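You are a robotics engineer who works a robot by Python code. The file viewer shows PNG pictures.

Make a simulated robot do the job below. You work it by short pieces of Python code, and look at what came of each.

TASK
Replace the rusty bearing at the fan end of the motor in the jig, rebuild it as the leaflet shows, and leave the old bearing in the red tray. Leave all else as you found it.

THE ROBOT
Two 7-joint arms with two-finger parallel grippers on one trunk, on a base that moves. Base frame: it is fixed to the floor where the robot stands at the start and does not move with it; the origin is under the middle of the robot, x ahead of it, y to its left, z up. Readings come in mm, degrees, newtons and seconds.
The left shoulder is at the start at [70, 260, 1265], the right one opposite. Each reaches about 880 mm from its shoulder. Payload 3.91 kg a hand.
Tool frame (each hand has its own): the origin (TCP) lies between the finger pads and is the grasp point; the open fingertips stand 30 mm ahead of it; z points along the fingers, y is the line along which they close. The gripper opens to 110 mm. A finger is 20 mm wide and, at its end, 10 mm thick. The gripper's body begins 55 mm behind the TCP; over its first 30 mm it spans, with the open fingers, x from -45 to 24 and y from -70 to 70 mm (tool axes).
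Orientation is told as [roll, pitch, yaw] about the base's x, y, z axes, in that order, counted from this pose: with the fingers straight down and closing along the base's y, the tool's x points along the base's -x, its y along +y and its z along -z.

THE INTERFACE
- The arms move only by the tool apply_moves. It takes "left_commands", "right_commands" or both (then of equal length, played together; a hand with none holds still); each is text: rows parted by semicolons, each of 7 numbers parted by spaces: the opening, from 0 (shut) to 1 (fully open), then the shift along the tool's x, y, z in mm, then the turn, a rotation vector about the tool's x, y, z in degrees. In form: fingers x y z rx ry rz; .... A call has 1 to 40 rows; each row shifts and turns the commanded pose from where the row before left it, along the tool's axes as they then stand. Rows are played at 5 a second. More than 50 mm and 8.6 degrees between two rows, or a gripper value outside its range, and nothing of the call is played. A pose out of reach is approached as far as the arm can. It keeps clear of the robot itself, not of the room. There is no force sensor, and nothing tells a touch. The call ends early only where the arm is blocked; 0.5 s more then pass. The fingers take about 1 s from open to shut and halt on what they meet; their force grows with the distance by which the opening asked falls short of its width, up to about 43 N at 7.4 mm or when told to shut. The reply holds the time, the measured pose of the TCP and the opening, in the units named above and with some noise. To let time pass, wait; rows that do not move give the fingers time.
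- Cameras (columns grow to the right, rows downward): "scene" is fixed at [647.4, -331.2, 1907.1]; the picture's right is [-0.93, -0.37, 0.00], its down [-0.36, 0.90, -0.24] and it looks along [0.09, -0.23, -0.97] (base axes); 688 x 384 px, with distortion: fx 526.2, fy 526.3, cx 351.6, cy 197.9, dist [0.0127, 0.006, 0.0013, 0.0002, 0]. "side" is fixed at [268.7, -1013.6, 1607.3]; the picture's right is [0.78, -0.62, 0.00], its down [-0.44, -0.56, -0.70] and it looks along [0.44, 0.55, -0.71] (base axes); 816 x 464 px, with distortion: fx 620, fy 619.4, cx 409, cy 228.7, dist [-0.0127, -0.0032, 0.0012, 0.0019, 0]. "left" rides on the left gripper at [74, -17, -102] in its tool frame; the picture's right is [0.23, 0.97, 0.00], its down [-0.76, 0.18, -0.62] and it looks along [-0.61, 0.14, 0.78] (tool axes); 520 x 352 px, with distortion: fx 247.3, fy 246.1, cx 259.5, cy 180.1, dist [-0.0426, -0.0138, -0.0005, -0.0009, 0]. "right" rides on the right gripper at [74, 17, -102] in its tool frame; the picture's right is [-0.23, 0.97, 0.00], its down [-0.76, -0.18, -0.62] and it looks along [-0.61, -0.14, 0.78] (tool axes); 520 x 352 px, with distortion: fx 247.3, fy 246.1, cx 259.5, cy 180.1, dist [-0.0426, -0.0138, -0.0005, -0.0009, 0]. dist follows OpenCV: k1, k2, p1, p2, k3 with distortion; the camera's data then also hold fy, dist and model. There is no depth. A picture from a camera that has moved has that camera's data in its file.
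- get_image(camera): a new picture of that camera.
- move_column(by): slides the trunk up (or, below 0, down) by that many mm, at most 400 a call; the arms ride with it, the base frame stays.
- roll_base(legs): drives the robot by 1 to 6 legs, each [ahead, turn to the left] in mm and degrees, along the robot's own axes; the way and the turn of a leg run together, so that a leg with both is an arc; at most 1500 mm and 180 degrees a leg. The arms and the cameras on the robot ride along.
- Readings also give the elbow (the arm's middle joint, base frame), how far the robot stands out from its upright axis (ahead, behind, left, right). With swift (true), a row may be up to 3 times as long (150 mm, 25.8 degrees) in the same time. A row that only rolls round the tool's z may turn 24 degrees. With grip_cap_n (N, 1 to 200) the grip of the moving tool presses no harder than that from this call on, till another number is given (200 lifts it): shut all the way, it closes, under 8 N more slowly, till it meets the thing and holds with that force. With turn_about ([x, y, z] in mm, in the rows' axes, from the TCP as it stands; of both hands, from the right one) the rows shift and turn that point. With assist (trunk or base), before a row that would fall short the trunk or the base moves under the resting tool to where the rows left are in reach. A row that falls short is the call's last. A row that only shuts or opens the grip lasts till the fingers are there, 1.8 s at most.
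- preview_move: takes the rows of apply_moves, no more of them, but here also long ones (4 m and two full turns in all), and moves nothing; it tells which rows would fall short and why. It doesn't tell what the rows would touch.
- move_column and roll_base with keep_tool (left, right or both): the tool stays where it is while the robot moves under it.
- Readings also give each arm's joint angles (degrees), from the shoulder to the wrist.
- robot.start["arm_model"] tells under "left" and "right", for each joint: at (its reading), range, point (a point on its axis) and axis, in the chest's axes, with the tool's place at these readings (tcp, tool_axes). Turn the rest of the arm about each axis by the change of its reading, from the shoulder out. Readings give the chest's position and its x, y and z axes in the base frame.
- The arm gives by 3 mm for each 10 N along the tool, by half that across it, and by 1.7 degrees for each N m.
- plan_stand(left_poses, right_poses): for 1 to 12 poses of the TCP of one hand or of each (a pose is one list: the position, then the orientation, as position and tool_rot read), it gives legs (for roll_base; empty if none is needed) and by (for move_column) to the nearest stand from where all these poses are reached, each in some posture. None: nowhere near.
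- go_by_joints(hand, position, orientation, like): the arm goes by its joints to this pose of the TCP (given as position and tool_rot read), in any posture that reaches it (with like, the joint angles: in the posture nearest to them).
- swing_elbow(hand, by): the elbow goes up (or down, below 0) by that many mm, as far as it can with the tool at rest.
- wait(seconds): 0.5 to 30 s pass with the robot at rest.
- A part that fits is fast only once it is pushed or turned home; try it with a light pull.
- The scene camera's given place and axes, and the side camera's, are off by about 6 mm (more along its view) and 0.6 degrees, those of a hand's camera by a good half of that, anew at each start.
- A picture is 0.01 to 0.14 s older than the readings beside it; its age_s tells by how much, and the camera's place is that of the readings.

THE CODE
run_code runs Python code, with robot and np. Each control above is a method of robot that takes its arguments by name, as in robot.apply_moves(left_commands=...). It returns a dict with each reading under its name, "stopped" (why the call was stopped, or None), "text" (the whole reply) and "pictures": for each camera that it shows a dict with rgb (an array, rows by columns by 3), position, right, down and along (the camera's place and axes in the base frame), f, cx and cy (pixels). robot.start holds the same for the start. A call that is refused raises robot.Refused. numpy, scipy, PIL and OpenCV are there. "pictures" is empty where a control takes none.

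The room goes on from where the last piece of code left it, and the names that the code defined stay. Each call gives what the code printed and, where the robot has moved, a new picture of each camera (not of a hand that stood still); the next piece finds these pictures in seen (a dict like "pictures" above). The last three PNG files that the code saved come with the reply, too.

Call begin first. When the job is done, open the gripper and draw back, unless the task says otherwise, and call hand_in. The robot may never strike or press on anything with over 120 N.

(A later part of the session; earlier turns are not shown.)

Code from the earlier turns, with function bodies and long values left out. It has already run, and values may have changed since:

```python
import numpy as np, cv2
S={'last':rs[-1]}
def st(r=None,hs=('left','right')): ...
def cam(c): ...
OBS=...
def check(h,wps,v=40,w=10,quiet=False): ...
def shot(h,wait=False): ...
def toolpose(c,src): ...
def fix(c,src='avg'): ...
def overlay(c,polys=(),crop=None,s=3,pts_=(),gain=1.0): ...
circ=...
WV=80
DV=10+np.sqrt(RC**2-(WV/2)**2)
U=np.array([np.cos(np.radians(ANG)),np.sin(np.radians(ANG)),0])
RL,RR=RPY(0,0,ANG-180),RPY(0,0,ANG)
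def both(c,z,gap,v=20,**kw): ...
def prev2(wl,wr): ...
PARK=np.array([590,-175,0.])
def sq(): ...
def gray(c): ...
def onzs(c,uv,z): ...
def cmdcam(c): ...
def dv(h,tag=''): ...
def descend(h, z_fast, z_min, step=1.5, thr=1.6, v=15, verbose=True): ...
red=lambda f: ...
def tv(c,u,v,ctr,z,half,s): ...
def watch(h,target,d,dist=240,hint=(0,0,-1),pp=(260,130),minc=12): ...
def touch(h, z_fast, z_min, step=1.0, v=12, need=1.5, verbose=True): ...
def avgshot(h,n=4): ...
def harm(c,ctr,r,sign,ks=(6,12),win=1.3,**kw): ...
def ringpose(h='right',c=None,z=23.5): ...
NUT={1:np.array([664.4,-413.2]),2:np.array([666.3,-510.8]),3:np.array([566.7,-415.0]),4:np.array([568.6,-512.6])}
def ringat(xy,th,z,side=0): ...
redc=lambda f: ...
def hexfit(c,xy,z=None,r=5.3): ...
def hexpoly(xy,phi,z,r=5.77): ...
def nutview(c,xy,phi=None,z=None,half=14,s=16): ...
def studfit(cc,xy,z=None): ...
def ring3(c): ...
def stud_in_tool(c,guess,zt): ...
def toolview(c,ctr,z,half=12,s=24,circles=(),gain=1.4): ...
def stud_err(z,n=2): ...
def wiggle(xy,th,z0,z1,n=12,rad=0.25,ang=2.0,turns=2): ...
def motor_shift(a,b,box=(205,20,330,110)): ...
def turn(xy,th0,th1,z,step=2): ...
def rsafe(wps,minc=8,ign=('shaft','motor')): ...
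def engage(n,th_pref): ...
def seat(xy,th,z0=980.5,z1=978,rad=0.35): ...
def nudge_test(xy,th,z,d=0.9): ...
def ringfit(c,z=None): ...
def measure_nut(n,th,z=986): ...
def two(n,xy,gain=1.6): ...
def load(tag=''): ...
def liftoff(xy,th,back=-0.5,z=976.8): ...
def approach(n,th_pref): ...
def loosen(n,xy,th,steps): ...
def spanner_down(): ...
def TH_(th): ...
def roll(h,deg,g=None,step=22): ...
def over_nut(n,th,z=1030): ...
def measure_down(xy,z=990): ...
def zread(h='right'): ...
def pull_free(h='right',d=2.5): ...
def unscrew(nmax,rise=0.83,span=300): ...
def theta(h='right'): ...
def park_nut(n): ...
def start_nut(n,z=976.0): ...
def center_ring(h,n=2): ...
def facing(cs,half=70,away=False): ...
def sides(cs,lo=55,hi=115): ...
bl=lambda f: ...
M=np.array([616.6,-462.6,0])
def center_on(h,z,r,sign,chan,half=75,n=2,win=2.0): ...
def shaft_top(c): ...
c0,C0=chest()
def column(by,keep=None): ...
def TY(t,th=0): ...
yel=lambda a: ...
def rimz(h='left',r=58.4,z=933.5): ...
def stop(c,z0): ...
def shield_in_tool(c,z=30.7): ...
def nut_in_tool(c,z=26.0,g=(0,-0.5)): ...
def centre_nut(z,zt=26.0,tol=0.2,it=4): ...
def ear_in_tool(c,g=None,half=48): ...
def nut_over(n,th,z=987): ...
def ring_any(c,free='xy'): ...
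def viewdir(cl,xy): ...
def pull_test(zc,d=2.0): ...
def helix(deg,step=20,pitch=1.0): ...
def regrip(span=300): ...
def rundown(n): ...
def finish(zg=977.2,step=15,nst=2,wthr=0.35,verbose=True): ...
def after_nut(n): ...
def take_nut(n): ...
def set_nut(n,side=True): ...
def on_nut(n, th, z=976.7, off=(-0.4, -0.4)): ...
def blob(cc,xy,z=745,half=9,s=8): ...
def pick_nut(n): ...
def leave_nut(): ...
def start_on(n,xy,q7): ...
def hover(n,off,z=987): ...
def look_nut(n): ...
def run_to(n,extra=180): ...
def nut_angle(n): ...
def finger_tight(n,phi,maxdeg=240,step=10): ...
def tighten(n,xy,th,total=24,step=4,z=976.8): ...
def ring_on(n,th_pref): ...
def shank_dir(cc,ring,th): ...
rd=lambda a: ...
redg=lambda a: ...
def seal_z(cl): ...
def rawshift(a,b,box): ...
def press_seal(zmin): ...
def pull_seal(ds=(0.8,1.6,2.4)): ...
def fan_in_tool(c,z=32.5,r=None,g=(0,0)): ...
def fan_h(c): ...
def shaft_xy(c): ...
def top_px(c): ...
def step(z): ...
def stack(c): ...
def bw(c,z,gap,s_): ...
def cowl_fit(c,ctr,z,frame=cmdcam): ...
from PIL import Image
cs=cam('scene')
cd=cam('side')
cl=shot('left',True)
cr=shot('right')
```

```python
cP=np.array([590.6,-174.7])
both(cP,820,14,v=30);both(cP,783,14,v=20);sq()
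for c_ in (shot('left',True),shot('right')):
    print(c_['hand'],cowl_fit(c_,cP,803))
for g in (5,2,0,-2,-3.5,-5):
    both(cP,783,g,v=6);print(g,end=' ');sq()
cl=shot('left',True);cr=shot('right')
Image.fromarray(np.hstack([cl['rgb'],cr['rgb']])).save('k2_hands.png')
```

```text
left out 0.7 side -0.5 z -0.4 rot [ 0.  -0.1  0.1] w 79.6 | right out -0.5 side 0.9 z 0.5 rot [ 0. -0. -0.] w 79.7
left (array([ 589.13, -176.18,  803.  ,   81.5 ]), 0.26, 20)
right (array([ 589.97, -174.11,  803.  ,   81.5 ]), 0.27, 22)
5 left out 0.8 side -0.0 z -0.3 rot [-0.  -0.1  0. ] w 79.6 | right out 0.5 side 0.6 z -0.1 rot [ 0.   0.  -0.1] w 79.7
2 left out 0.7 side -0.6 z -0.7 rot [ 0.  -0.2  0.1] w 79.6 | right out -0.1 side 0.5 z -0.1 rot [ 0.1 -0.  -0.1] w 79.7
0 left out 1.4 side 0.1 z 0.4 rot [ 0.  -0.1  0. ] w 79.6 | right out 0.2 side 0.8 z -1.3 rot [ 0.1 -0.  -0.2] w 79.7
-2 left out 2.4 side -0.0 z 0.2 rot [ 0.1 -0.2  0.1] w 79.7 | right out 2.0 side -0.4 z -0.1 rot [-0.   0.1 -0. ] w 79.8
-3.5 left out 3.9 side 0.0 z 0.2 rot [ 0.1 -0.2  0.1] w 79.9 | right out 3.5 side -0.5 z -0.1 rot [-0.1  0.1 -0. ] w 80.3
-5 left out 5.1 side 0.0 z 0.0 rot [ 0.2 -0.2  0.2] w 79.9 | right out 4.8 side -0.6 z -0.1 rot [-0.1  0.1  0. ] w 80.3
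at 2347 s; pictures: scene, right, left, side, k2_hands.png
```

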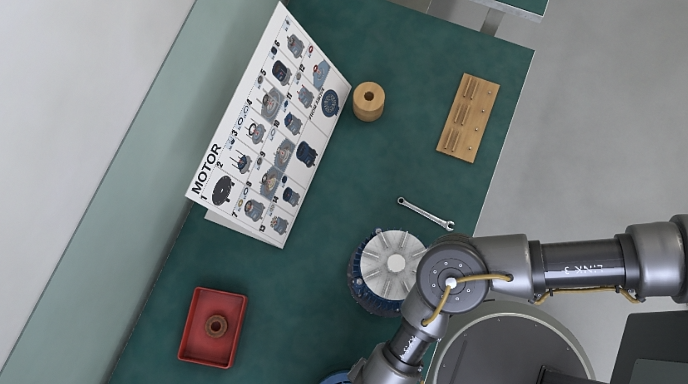

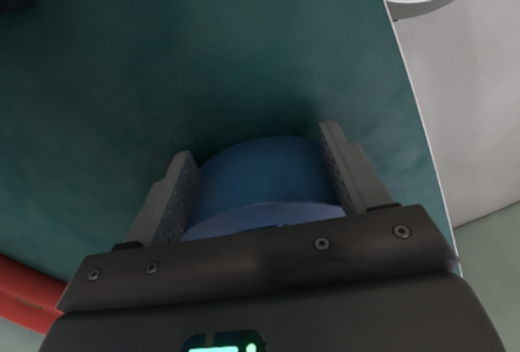

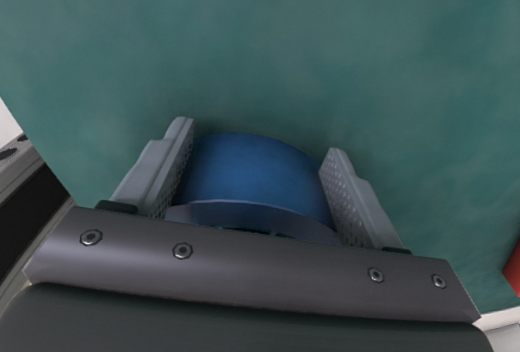

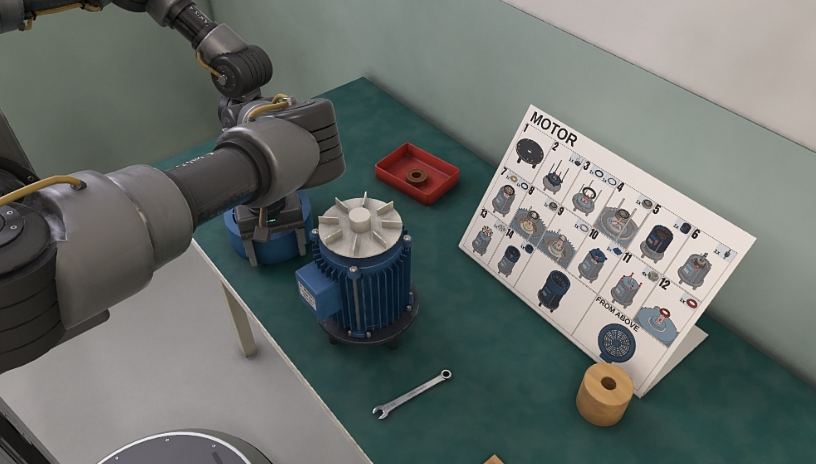

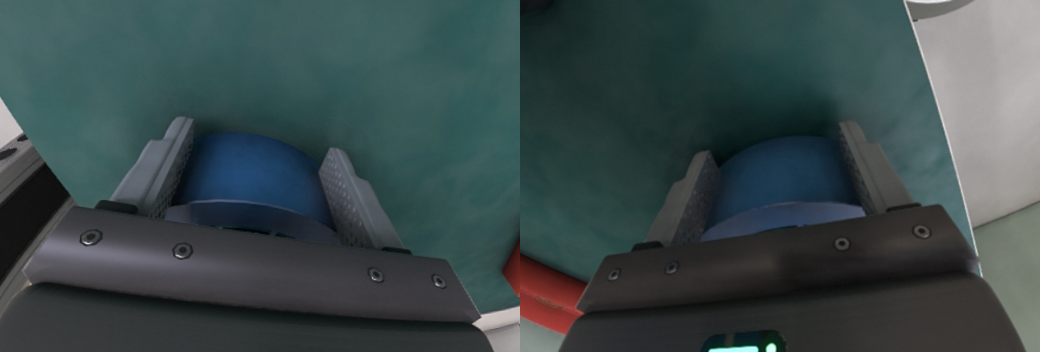

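```python
CW0=(cl,cr)
both(cP,803,-5,v=12);sq()
cl=shot('left',True);cr=shot('right')
Image.fromarray(np.vstack([np.hstack([CW0[0]['rgb'],CW0[1]['rgb']]),np.hstack([cl['rgb'],cr['rgb']])])).save('k3_hands.png')
for h,s_,R_ in (('left',1,RL),('right',-1,RR)):
    check(h,[(bw(cP,1068,-5,s_),R_)])
    check(h,[(bw(cP,1068,-5,s_),R_),(bw(M,1068,-5,s_),R_)])
    check(h,[(bw(cP,1068,-5,s_),R_),(bw(M,1068,-5,s_),R_),(bw(M,970,-5,s_),R_)])
print(OBS.keys() if hasattr(OBS,'keys') else OBS)
```

```text
left out 5.2 side 0.5 z -0.4 rot [ 0.3 -0.2  0.3] w 80.0 | right out 5.1 side -0.1 z -1.7 rot [-0.2  0.  -0. ] w 80.4
left end [ 617. -103. 1068.] [   0.    0. -110.] ikerr 0.0 margin 14 q [ 117.   32. -117.  115.  -70.   16.   61.] {'motor': 220, 'tbox': 278, 'block': 644, 'tray': 204, 'cowl': 7, 'shaft': 236, 'board': 634, 'table': 70, 'leaf': 365}
left end [ 643. -391. 1068.] [   0.    0. -110.] ikerr 0.0 margin 12 q [ 114.  -11. -113.   81.  -66.   27.   73.] {'motor': 81, 'tbox': 139, 'block': 452, 'tray': 204, 'cowl': 7, 'shaft': 49, 'board': 468, 'table': 70, 'leaf': 287}
left end [ 643. -391.  970.] [   0.    0. -110.] ikerr 0.0 margin 12 q [ 100.  -11. -114.   78.  -67.   15.   70.] {'motor': -1, 'tbox': 68, 'block': 409, 'tray': 204, 'cowl': 7, 'shaft': 15, 'board': 416, 'table': 70, 'leaf': 238}
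right end [ 565. -246. 1068.] [ 0.  0. 70.] ikerr 0.0 margin 7 q [ 114.  -14. -106.   92.  -67.   23.  127.] {'motor': 62, 'tbox': 73, 'block': 484, 'tray': 217, 'cowl': 7, 'shaft': 78, 'board': 462, 'table': 70, 'leaf': 294}
right end [ 591. -534. 1068.] [ 0.  0. 70.] ikerr 0.0 margin 7 q [ 117.   28. -115.  120.  -68.   15.  110.] {'motor': 62, 'tbox': 73, 'block': 361, 'tray': 217, 'cowl': 7, 'shaft': 44, 'board': 359, 'table': 70, 'leaf': 294}
right end [ 591. -534.  970.] [ 0.  0. 70.] ikerr 0.0 margin 7 q [ 103.   27. -116.  117.  -67.    1.  108.] {'motor': -1, 'tbox': 28, 'block': 306, 'tray': 217, 'cowl': 7, 'shaft': 15, 'board': 289, 'table': 70, 'leaf': 282}
dict_keys(['motor', 'tbox', 'block', 'tray', 'cowl', 'shaft', 'board'])
at 2348 s; pictures: scene, right, left, side, k3_hands.png
```

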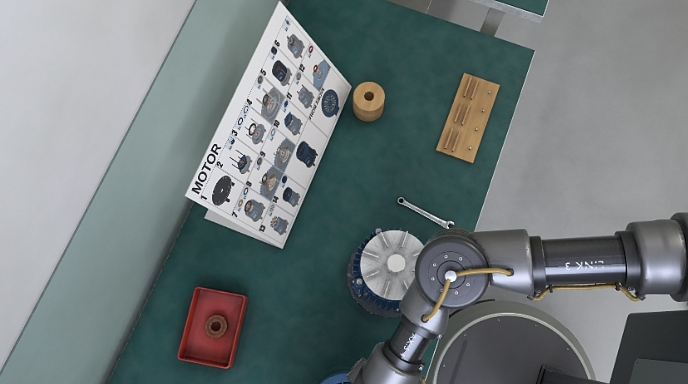

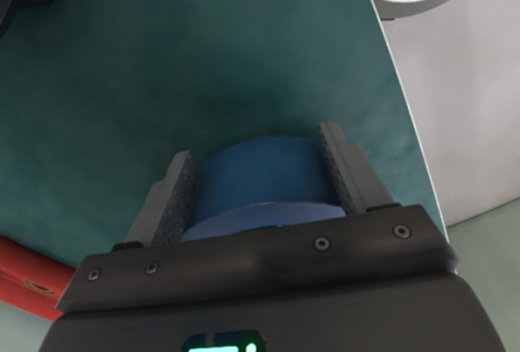

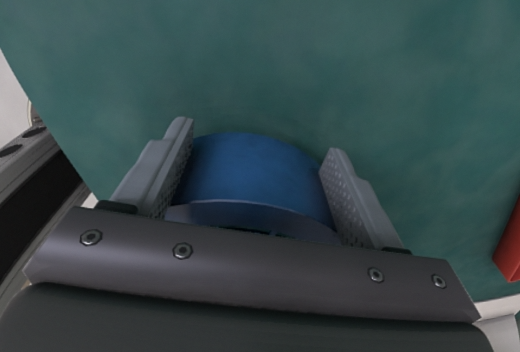

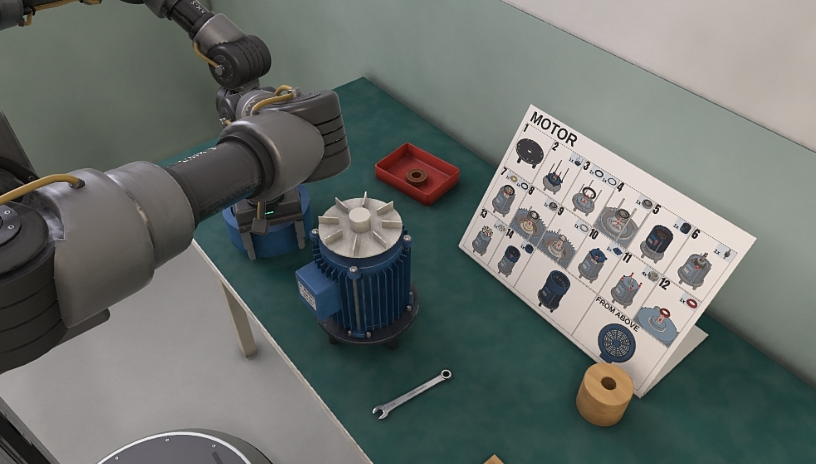

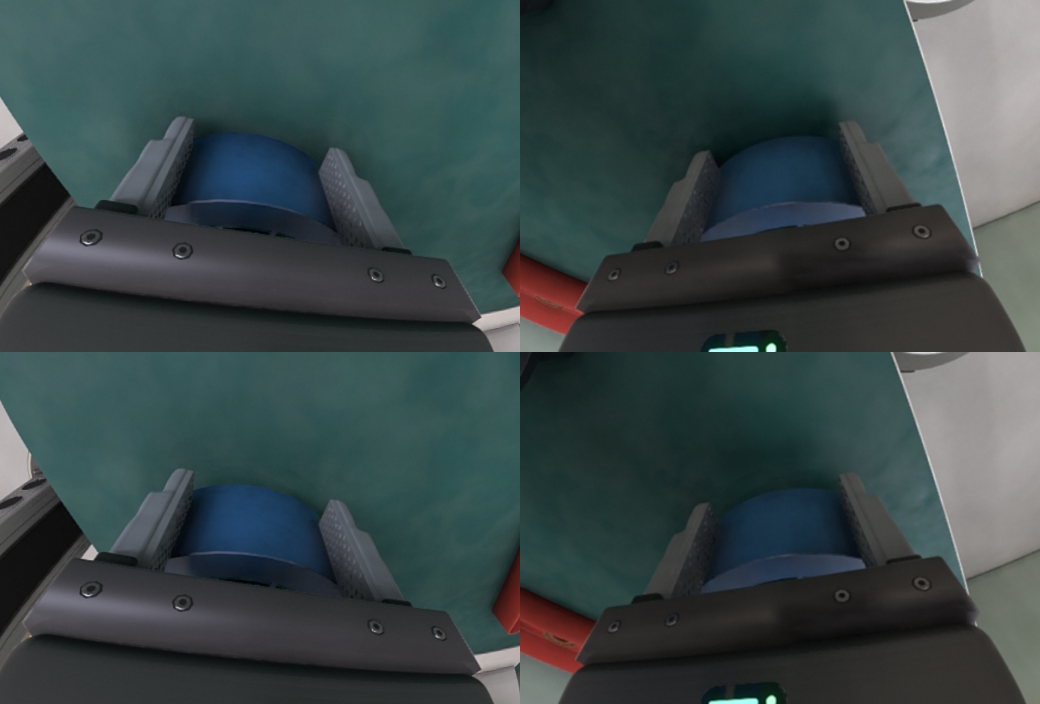

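```python
prev2([(bw(cP,1068,-5,1),RL),(bw(M,1068,-5,1),RL),(bw(M,968,-5,1),RL)],[(bw(cP,1068,-5,-1),RR),(bw(M,1068,-5,-1),RR),(bw(M,968,-5,-1),RR)])
both(cP,900,-5,v=18);sq()
both(cP,985,-5,v=18);sq()
both(cP,1068,-5,v=15);sq();st()
```

```text
every row is in reach
left out 5.6 side 0.8 z -0.2 rot [ 0.2 -0.1  0.2] w 79.9 | right out 4.4 side -1.2 z -1.4 rot [-0.2  0.1  0. ] w 80.4
left out 5.6 side -0.3 z -0.0 rot [ 0.1 -0.1  0.2] w 80.0 | right out 2.6 side -1.1 z -1.9 rot [-0.2  0.  -0.1] w 80.3
left out 6.1 side -0.5 z -1.2 rot [ 0.  -0.2  0.3] w 80.0 | right out 3.9 side -0.9 z -0.8 rot [-0.3  0.  -0.1] w 80.4
left [619.9, -97.8, 1067.1] [0.1, 0.1, -109.7] w 80.0 err [ 3.3  5.5 -0.9] [ 0.1 -0.1  0.3] q [115.3, 32.9, -115.7, 115.0, -70.9, 14.2, 60.2]
right [564.4, -250.1, 1067.2] [-0.1, 0.3, 69.9] w 80.4 err [-0.2 -4.  -0.8] [-0.3  0.  -0.1] q [110.1, -13.1, -102.6, 91.4, -72.5, 19.2, 125.0]
at 2353 s; pictures: scene, right, left, side
```

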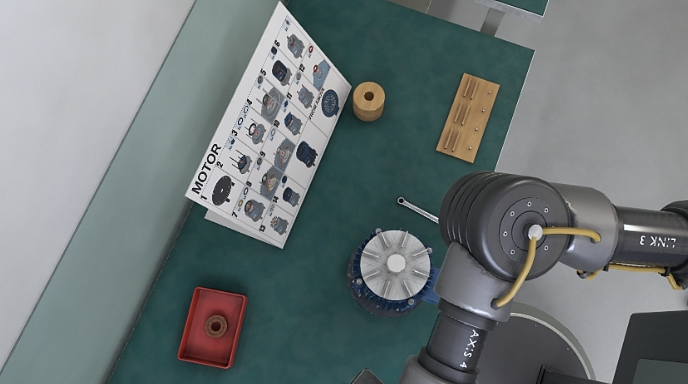

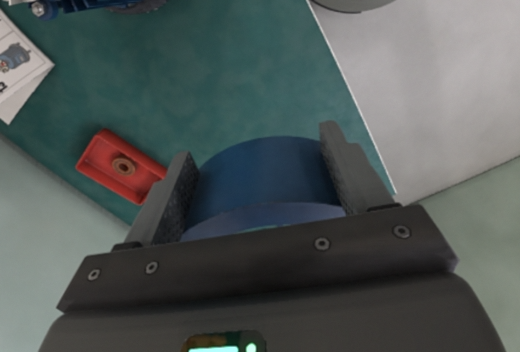

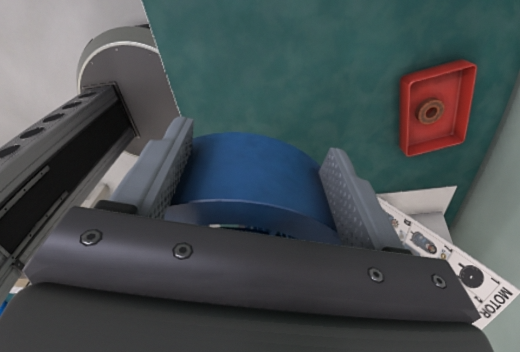

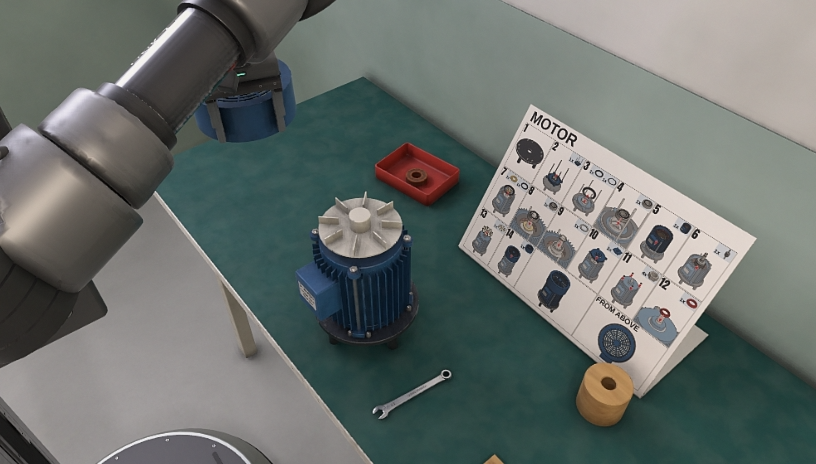

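```python
Mc=M[:2].copy()
for t_ in (0.33,0.66,1.0):
    both(cP+(Mc-cP)*t_,1068,-5,v=18);sq()
cl=avgshot('left');cr=avgshot('right')
st()
ims=[]
for c_ in (cl,cr):
    f_=fix(c_)
    polys=[(circ(np.r_[Mc,990.4],61.4),(255,255,0)),(circ(np.r_[Mc,1025],81.5),(0,255,255)),(circ(np.r_[Mc,1088],81.5),(0,255,255))]
    ims.append(overlay(f_,polys,crop=(100,40,420,260),s=3,pts_=[(np.array([np.r_[NUT[k],950] for k in NUT]),(255,0,0))],gain=1.3))
Image.fromarray(np.vstack(ims)).save('k4_ov.png')
```

```text
left out 5.5 side -0.3 z -0.5 rot [ 0.3 -0.   0.2] w 80.1 | right out 3.3 side -0.9 z -1.9 rot [-0.2 -0.1 -0.1] w 80.5
left out 4.9 side 0.2 z -0.4 rot [0.3 0.1 0.2] w 80.2 | right out 4.0 side 0.2 z -0.5 rot [-0.3 -0.  -0.1] w 80.6
left out 4.5 side -1.4 z -0.1 rot [0.3 0.  0.1] w 80.2 | right out 5.7 side -1.3 z -1.2 rot [-0.2 -0.  -0.1] w 80.6
left [644.4, -386.9, 1068.3] [0.0, 0.2, -109.9] w 80.2 err [1.8 4.3 0.3] [ 0.2 -0.1  0.1] q [110.2, -9.5, -109.7, 79.7, -70.8, 23.6, 70.0]
right [590.0, -538.8, 1066.1] [-0.1, 0.2, 69.9] w 80.6 err [-0.6 -4.8 -1.9] [-0.2 -0.  -0.1] q [115.0, 28.6, -113.6, 120.7, -69.7, 13.1, 110.0]
at 2360 s; pictures: scene, right, left, side, k4_ov.png
```

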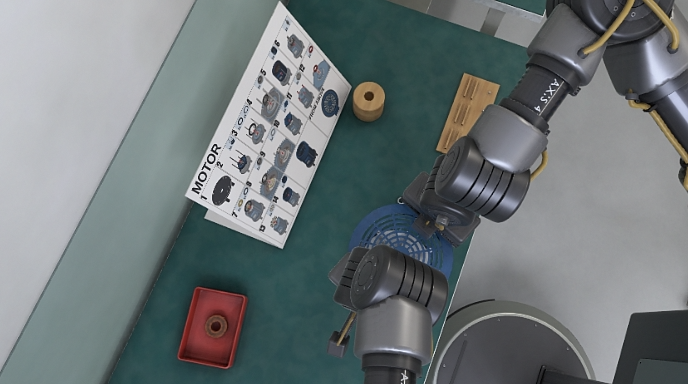

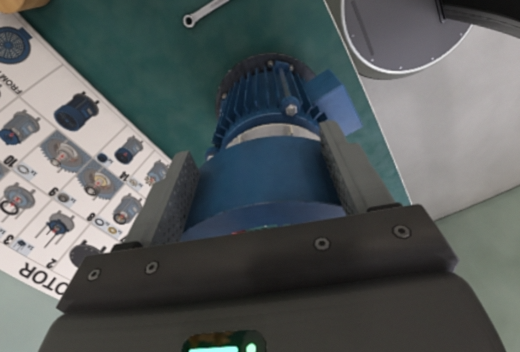

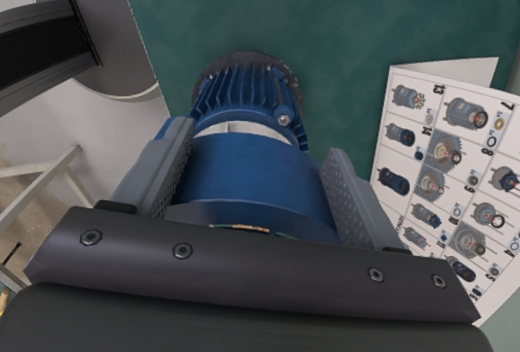

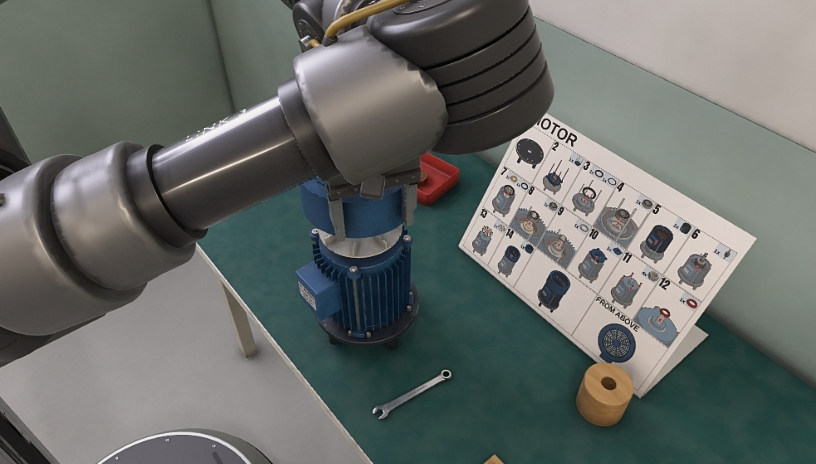

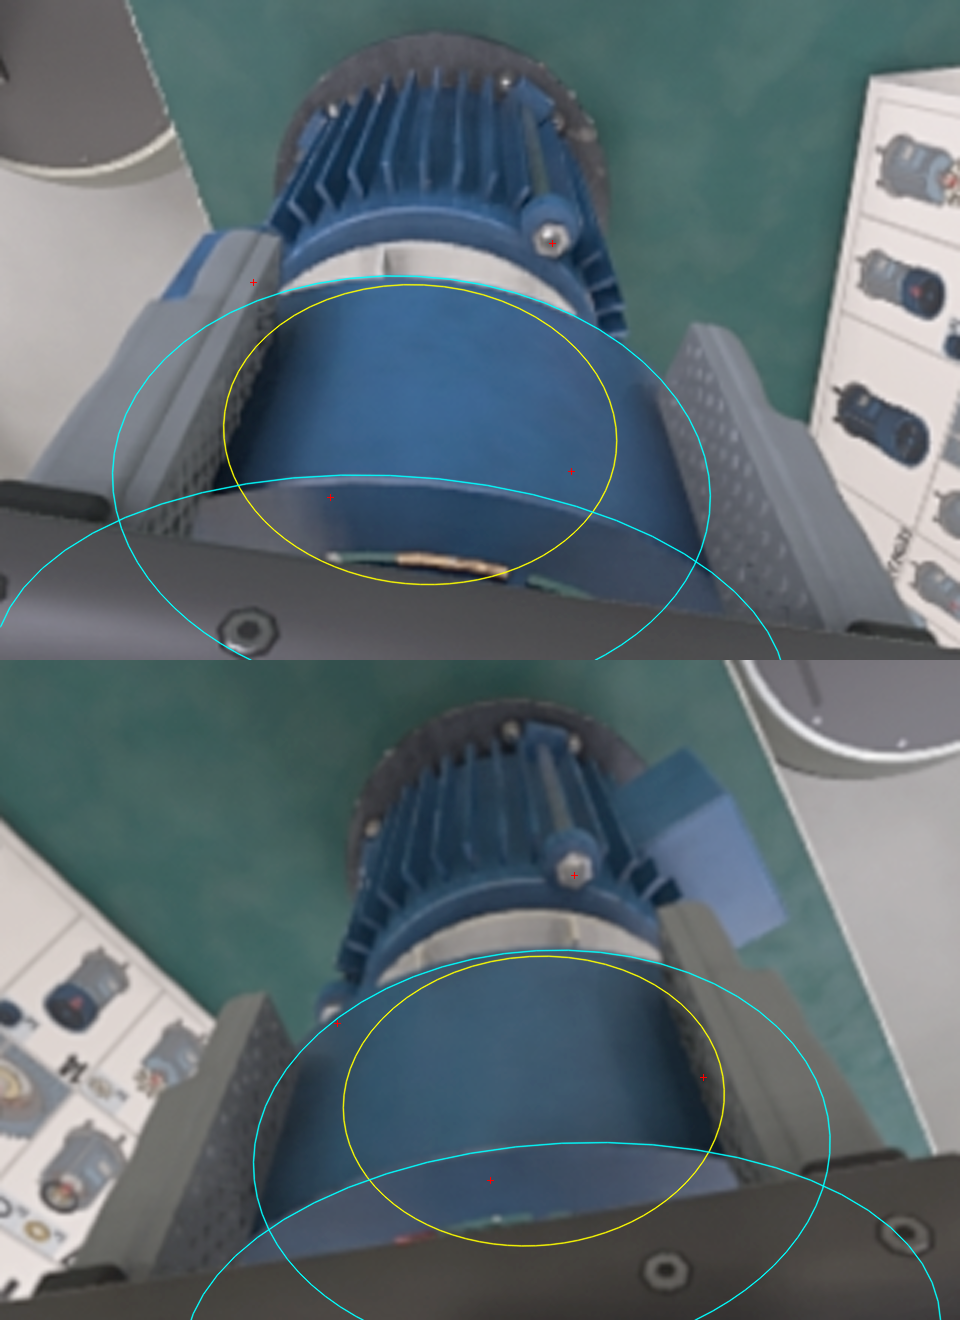

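```python
both(Mc,1040,-5,v=10);sq()
both(Mc,1015,-5,v=6);sq()
def cowl_look(zc,name):
    cl=avgshot('left');cr=avgshot('right');ims=[];mids=[]
    for c_ in (cl,cr):
        f_=fix(c_);mids.append(toolpose(c_,'avg')[0])
        polys=[(circ(np.r_[Mc,zc-43],81.5),(0,255,255)),(circ(np.r_[Mc,zc+20],81.5),(0,255,255))]
        ims.append(overlay(f_,polys,crop=(140,50,380,230),s=4,pts_=[(np.array([np.r_[NUT[k],950] for k in NUT]),(255,0,0))],gain=1.3))
    print('mid',np.mean(mids,0).round(1),'dz',round(mids[0][2]-mids[1][2],1))
    Image.fromarray(np.vstack(ims)).save(name);return cl,cr
cl,cr=cowl_look(1015,'k5_ov.png')
for c_,k in ((cl,1),(cr,4)):
    print(k,NUT[k],hexfit(fix(c_),np.array(NUT[k])))
```

```text
left out 5.2 side -1.9 z -1.2 rot [0.2 0.  0.1] w 80.1 | right out 5.0 side -1.4 z -1.4 rot [-0.3  0.1 -0.3] w 80.4
left out 5.2 side -1.2 z -0.9 rot [0.2 0.  0.2] w 80.1 | right out 4.5 side -1.2 z -0.6 rot [-0.2  0.1 -0.1] w 80.4
mid [ 617.8 -462.7 1014.2] dz -0.3
1 [ 664.4 -413.2] (array([ 587.65, -577.23]), np.float64(10.1), np.float64(137.96), np.float64(0.483))
4 [ 568.6 -512.6] (array([ 569.02, -512.23]), np.float64(46.3), np.float64(4.96), np.float64(0.218))
at 2363 s; pictures: scene, right, left, side, k5_ov.png
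```

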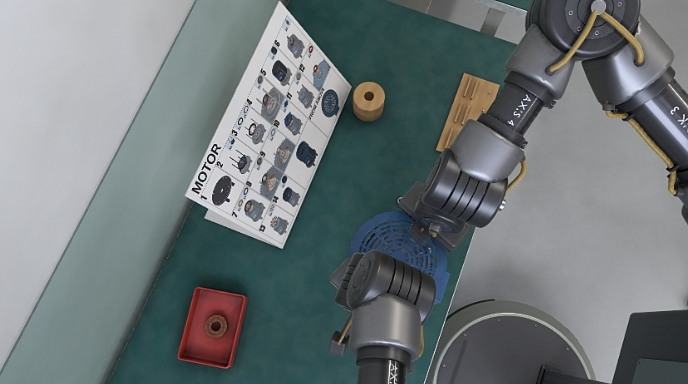

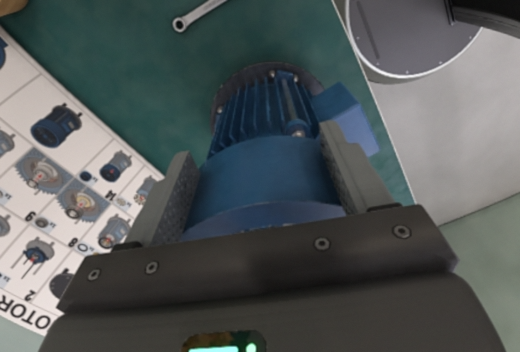

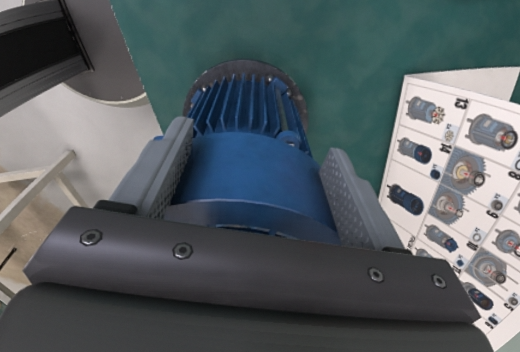

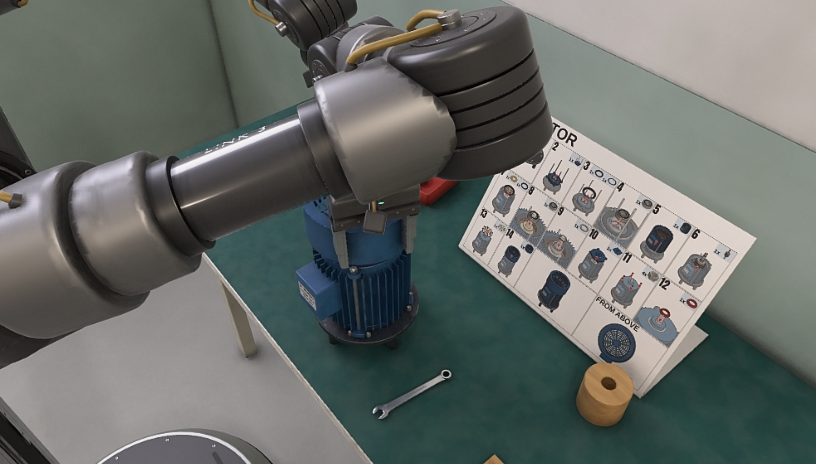

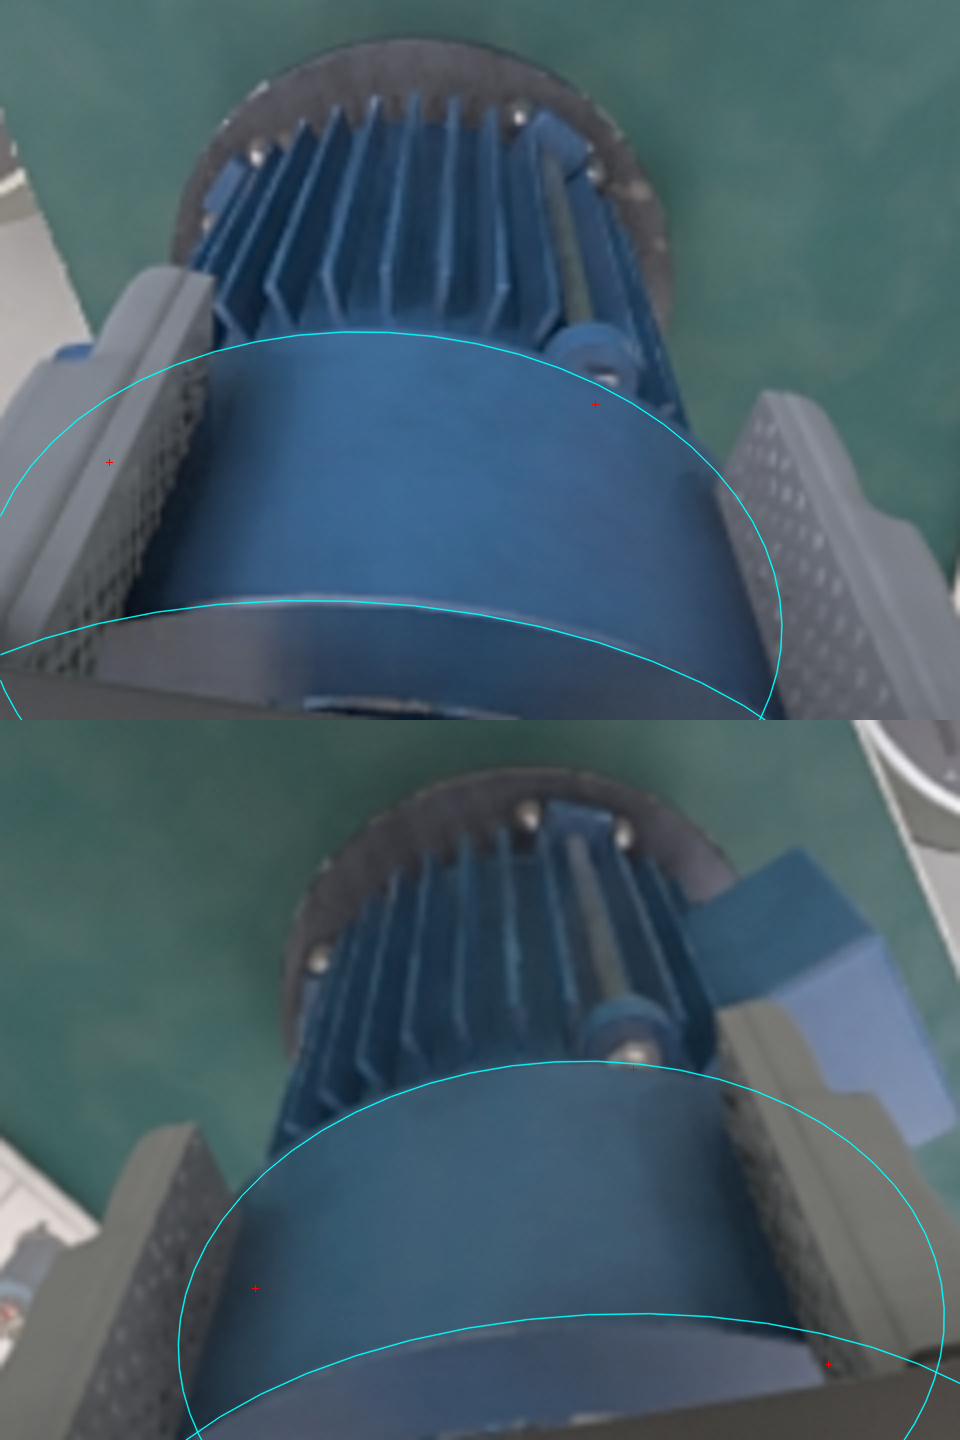

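```python
Mc=np.array([615.3,-462.7])
def mid2(n=2):
    P=[]
    for i in range(n):
        if i: S['last']=robot.wait(seconds=0.5)
        P.append([toolpose(shot(h),'avg')[0] for h in('left','right')])
    P=np.mean(P,0);return P.mean(0),P[0][2],P[1][2]
for z in (1005,998,994,991,989,987,985,983,981):
    both(Mc,z,-5,v=3 if z<1000 else 5)
    m_,zl,zr=mid2(2);print(z,m_.round(1),'devz L %.1f R %.1f'%(zl-z,zr-z))
    if m_[2]-z>1.2: print('contact');break
cl,cr=cowl_look(z,'k6_ov.png');sq()
```

```text
1005 [ 616.9 -462.8 1004.6] devz L -0.5 R -0.4
998 [ 616.2 -462.9  997.3] devz L -0.7 R -0.7
994 [ 617.  -462.8  993.3] devz L -0.3 R -1.0
991 [ 616.  -462.9  990.5] devz L -0.6 R -0.4
989 [ 616.5 -462.4  988.9] devz L -0.0 R -0.1
987 [ 616.1 -462.3  986.3] devz L -0.4 R -0.9
985 [ 616.7 -463.2  984.2] devz L -0.1 R -1.5
983 [ 616.8 -462.4  982.3] devz L -0.9 R -0.5
981 [ 616.4 -462.6  980.7] devz L -0.1 R -0.4
mid [ 616.5 -462.4  980.5] dz 0.4
left out 5.7 side -0.4 z -0.3 rot [ 0.2 -0.   0.1] w 80.1 | right out 4.4 side -1.7 z -0.7 rot [-0.2  0.1 -0.3] w 80.4
at 2375 s; pictures: scene, right, left, side, k6_ov.png
```

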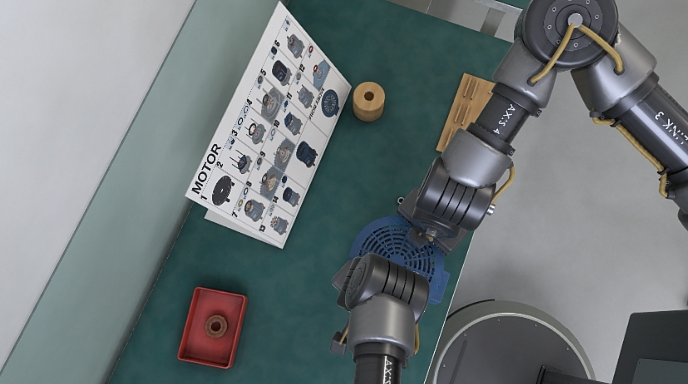

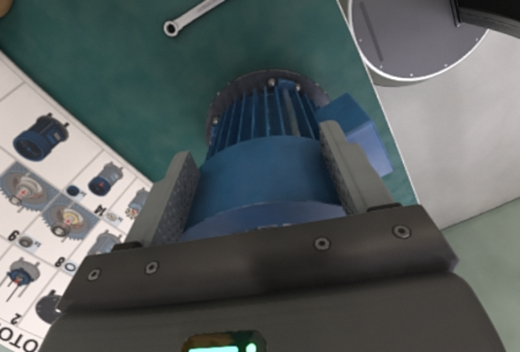

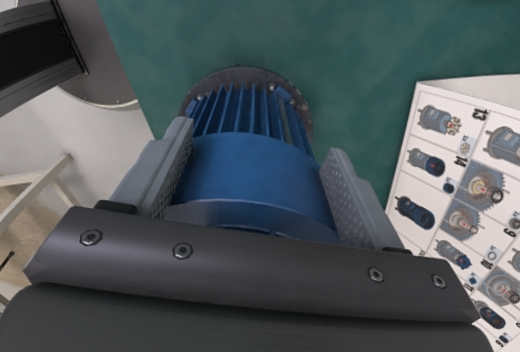

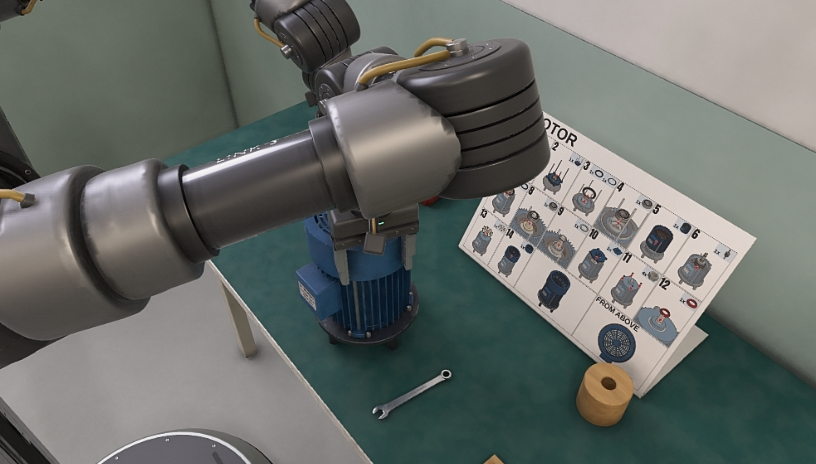

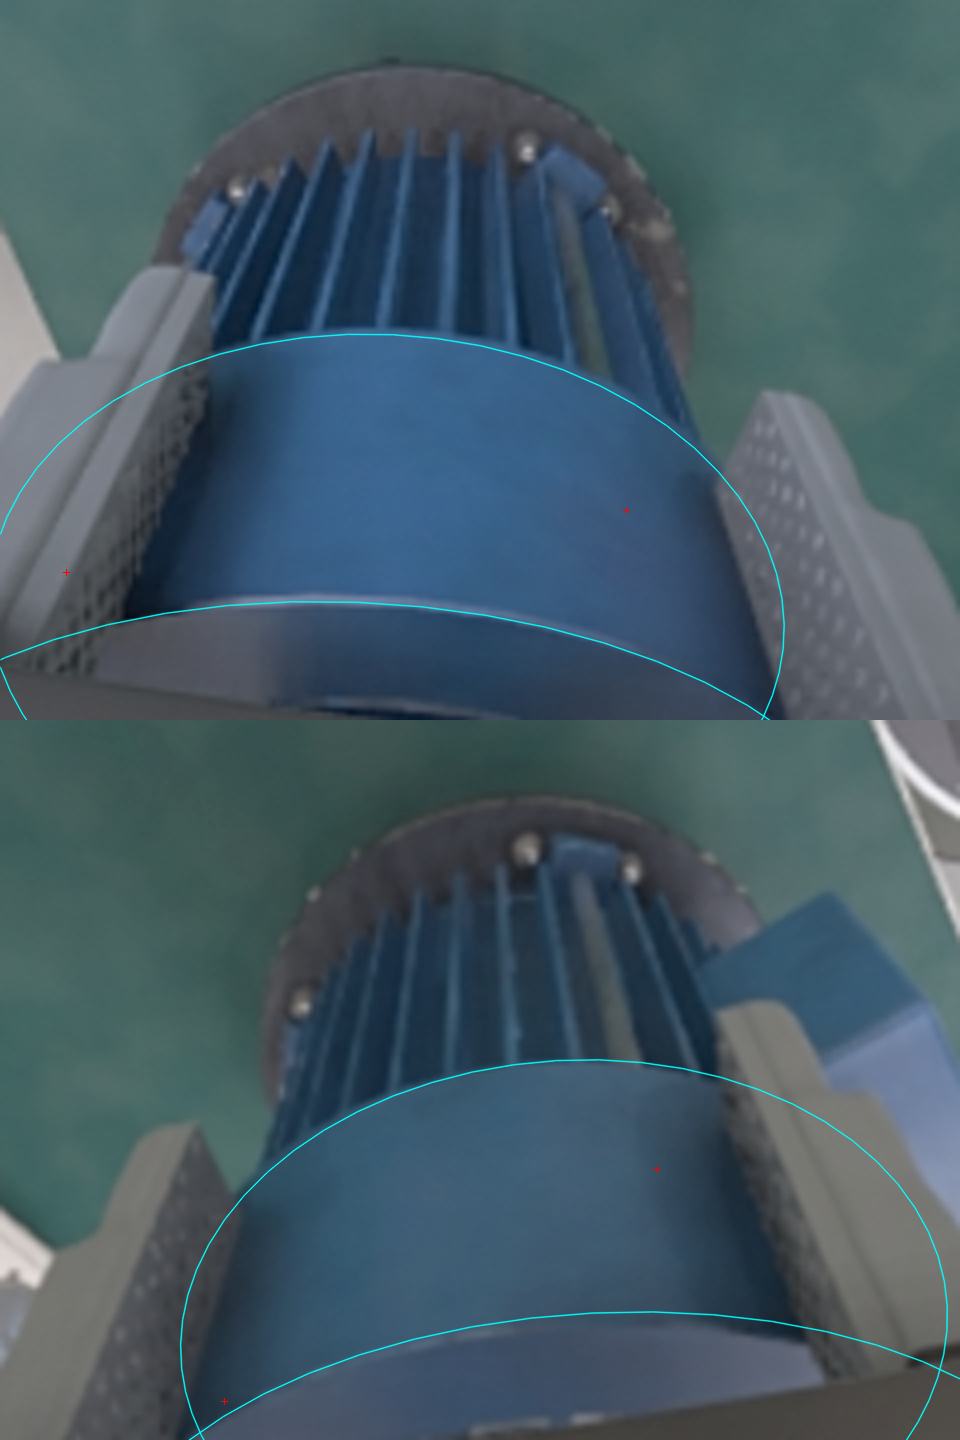

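```python
CW1=(cl,cr)
LOG=[]
for z in np.arange(980,970.5,-1.0):
    both(Mc,z,-5,v=1.5)
    m_,zl,zr=mid2(2);LOG.append((z,m_[2]));print(z,m_.round(1),'devz L %.1f R %.1f'%(zl-z,zr-z))
    if m_[2]-z>4.8: break
cl,cr=cowl_look(m_[2],'k7_ov.png');sq()
```

```text
980.0 [ 616.2 -462.6  979.2] devz L -0.8 R -0.8
979.0 [ 617.2 -462.7  978.3] devz L -0.4 R -1.0
978.0 [ 616.3 -462.4  977.9] devz L -0.1 R -0.1
977.0 [ 615.5 -462.1  977.9] devz L 0.6 R 1.1
976.0 [ 615.6 -462.1  977.8] devz L 1.6 R 2.1
975.0 [ 615.5 -462.1  977.6] devz L 2.4 R 2.8
974.0 [ 615.5 -462.1  977.5] devz L 3.3 R 3.6
973.0 [ 616.  -461.3  976.6] devz L 4.1 R 3.1
972.0 [ 616.3 -462.   974.4] devz L 3.5 R 1.2
971.0 [ 615.7 -461.8  973.7] devz L 2.9 R 2.4
mid [ 615.7 -461.8  973.7] dz 0.4
left out 6.1 side -0.1 z 2.9 rot [ 0.1 -0.2  0.2] w 80.2 | right out 4.1 side -0.1 z 2.4 rot [-0.1  0.2 -0.3] w 80.7
at 2385 s; pictures: scene, right, left, side, k7_ov.png
```

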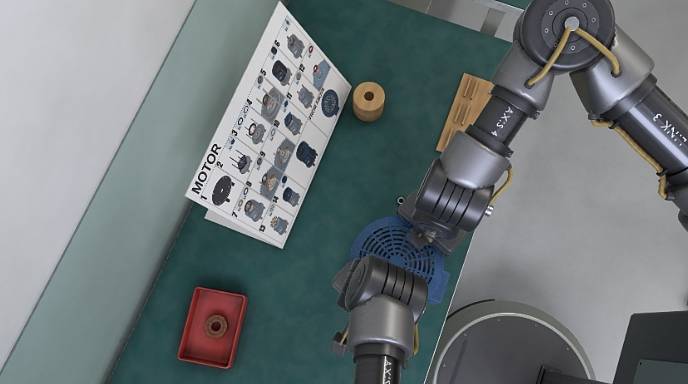

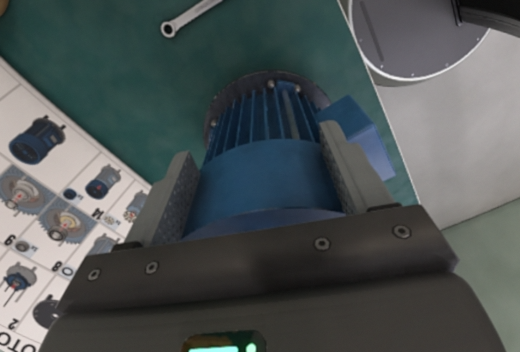

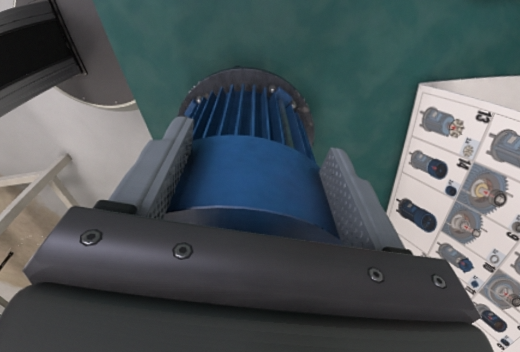

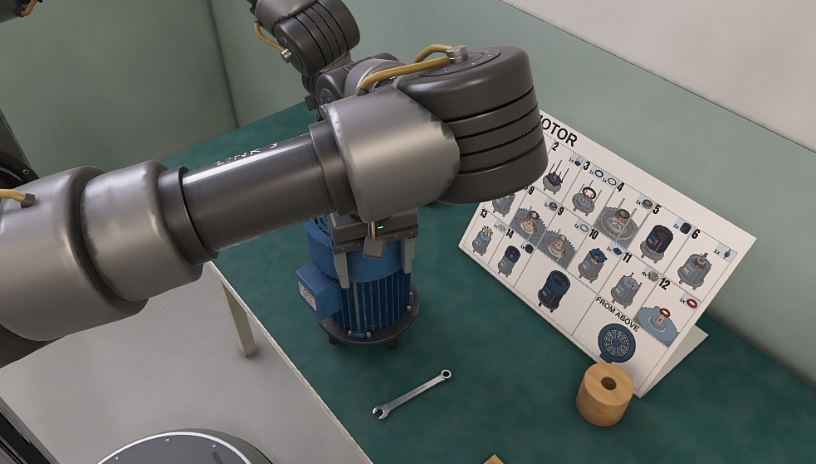

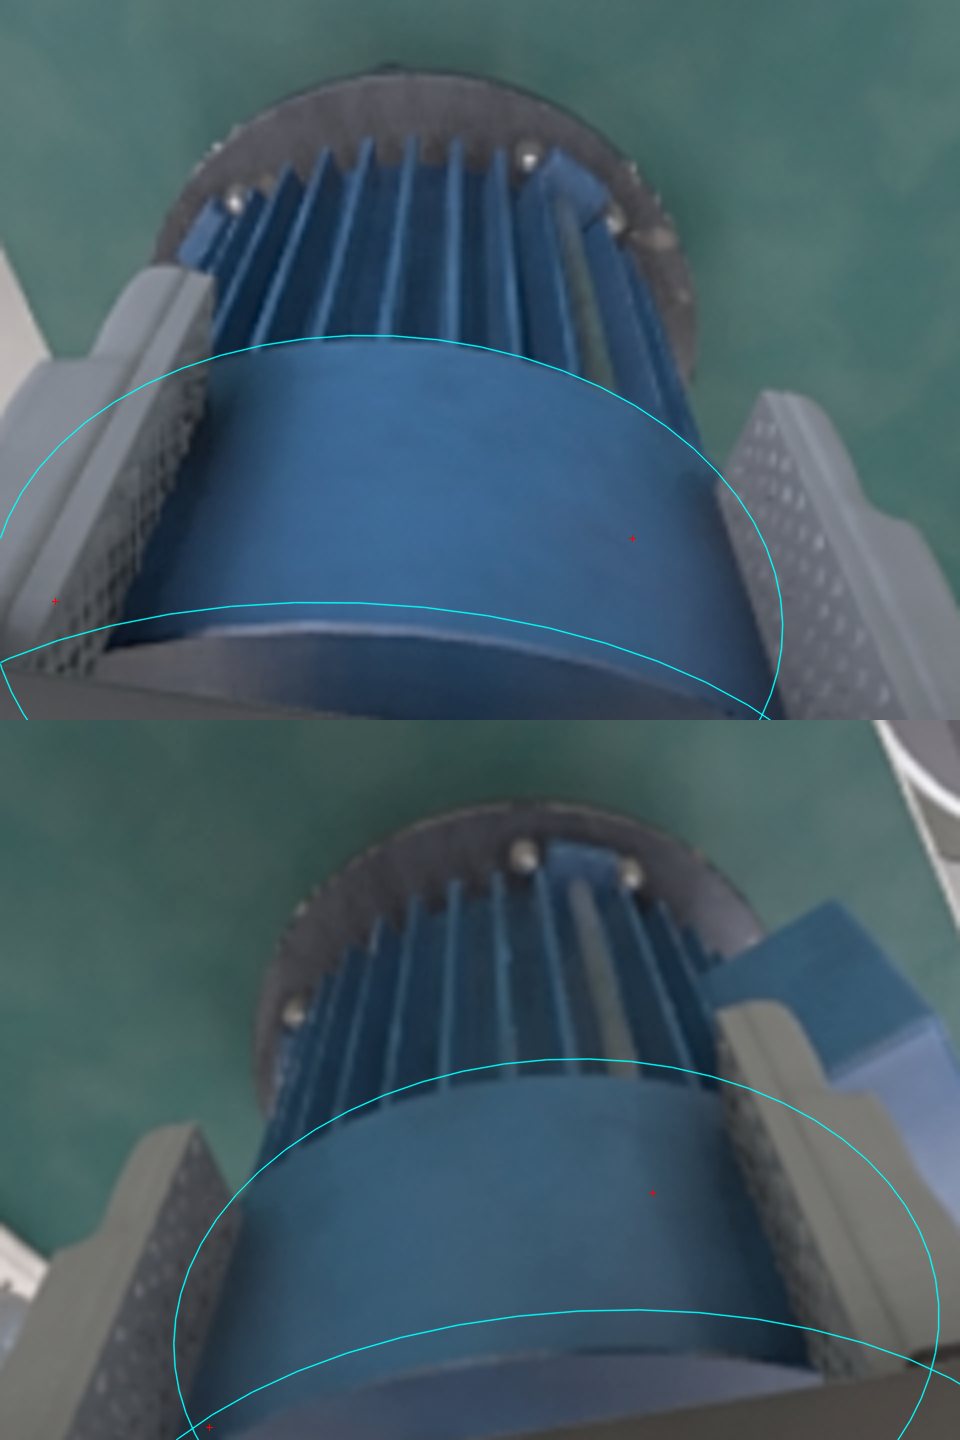

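```python
for z in (972.5,973.5,974.2,974.8,975.3,975.8,976.3):
    both(Mc,z,-5,v=1.5)
    m_,zl,zr=mid2(3);print(z,m_.round(1),'devz L %.1f R %.1f'%(zl-z,zr-z))
    if m_[2]>974.9: print('follows');break
cl,cr=cowl_look(m_[2]+4,'k8_ov.png');sq()
```

```text
972.5 [ 615.7 -461.8  973.6] devz L 1.4 R 0.8
973.5 [ 615.7 -461.8  973.7] devz L 0.4 R -0.1
974.2 [ 615.7 -461.8  973.7] devz L -0.3 R -0.8
974.8 [ 615.6 -461.5  973.4] devz L -0.9 R -1.9
975.3 [ 615.6 -461.8  974. ] devz L -1.4 R -1.3
975.8 [ 615.7 -461.9  974.1] devz L -1.9 R -1.4
976.3 [ 615.8 -461.9  974.3] devz L -2.4 R -1.6
mid [ 615.9 -461.9  974.3] dz -0.9
left out 6.1 side -0.0 z -2.4 rot [ 0.1 -0.1  0.2] w 80.1 | right out 4.3 side -0.5 z -1.5 rot [-0.1  0.1 -0.1] w 80.8
at 2396 s; pictures: scene, side, k8_ov.png
```

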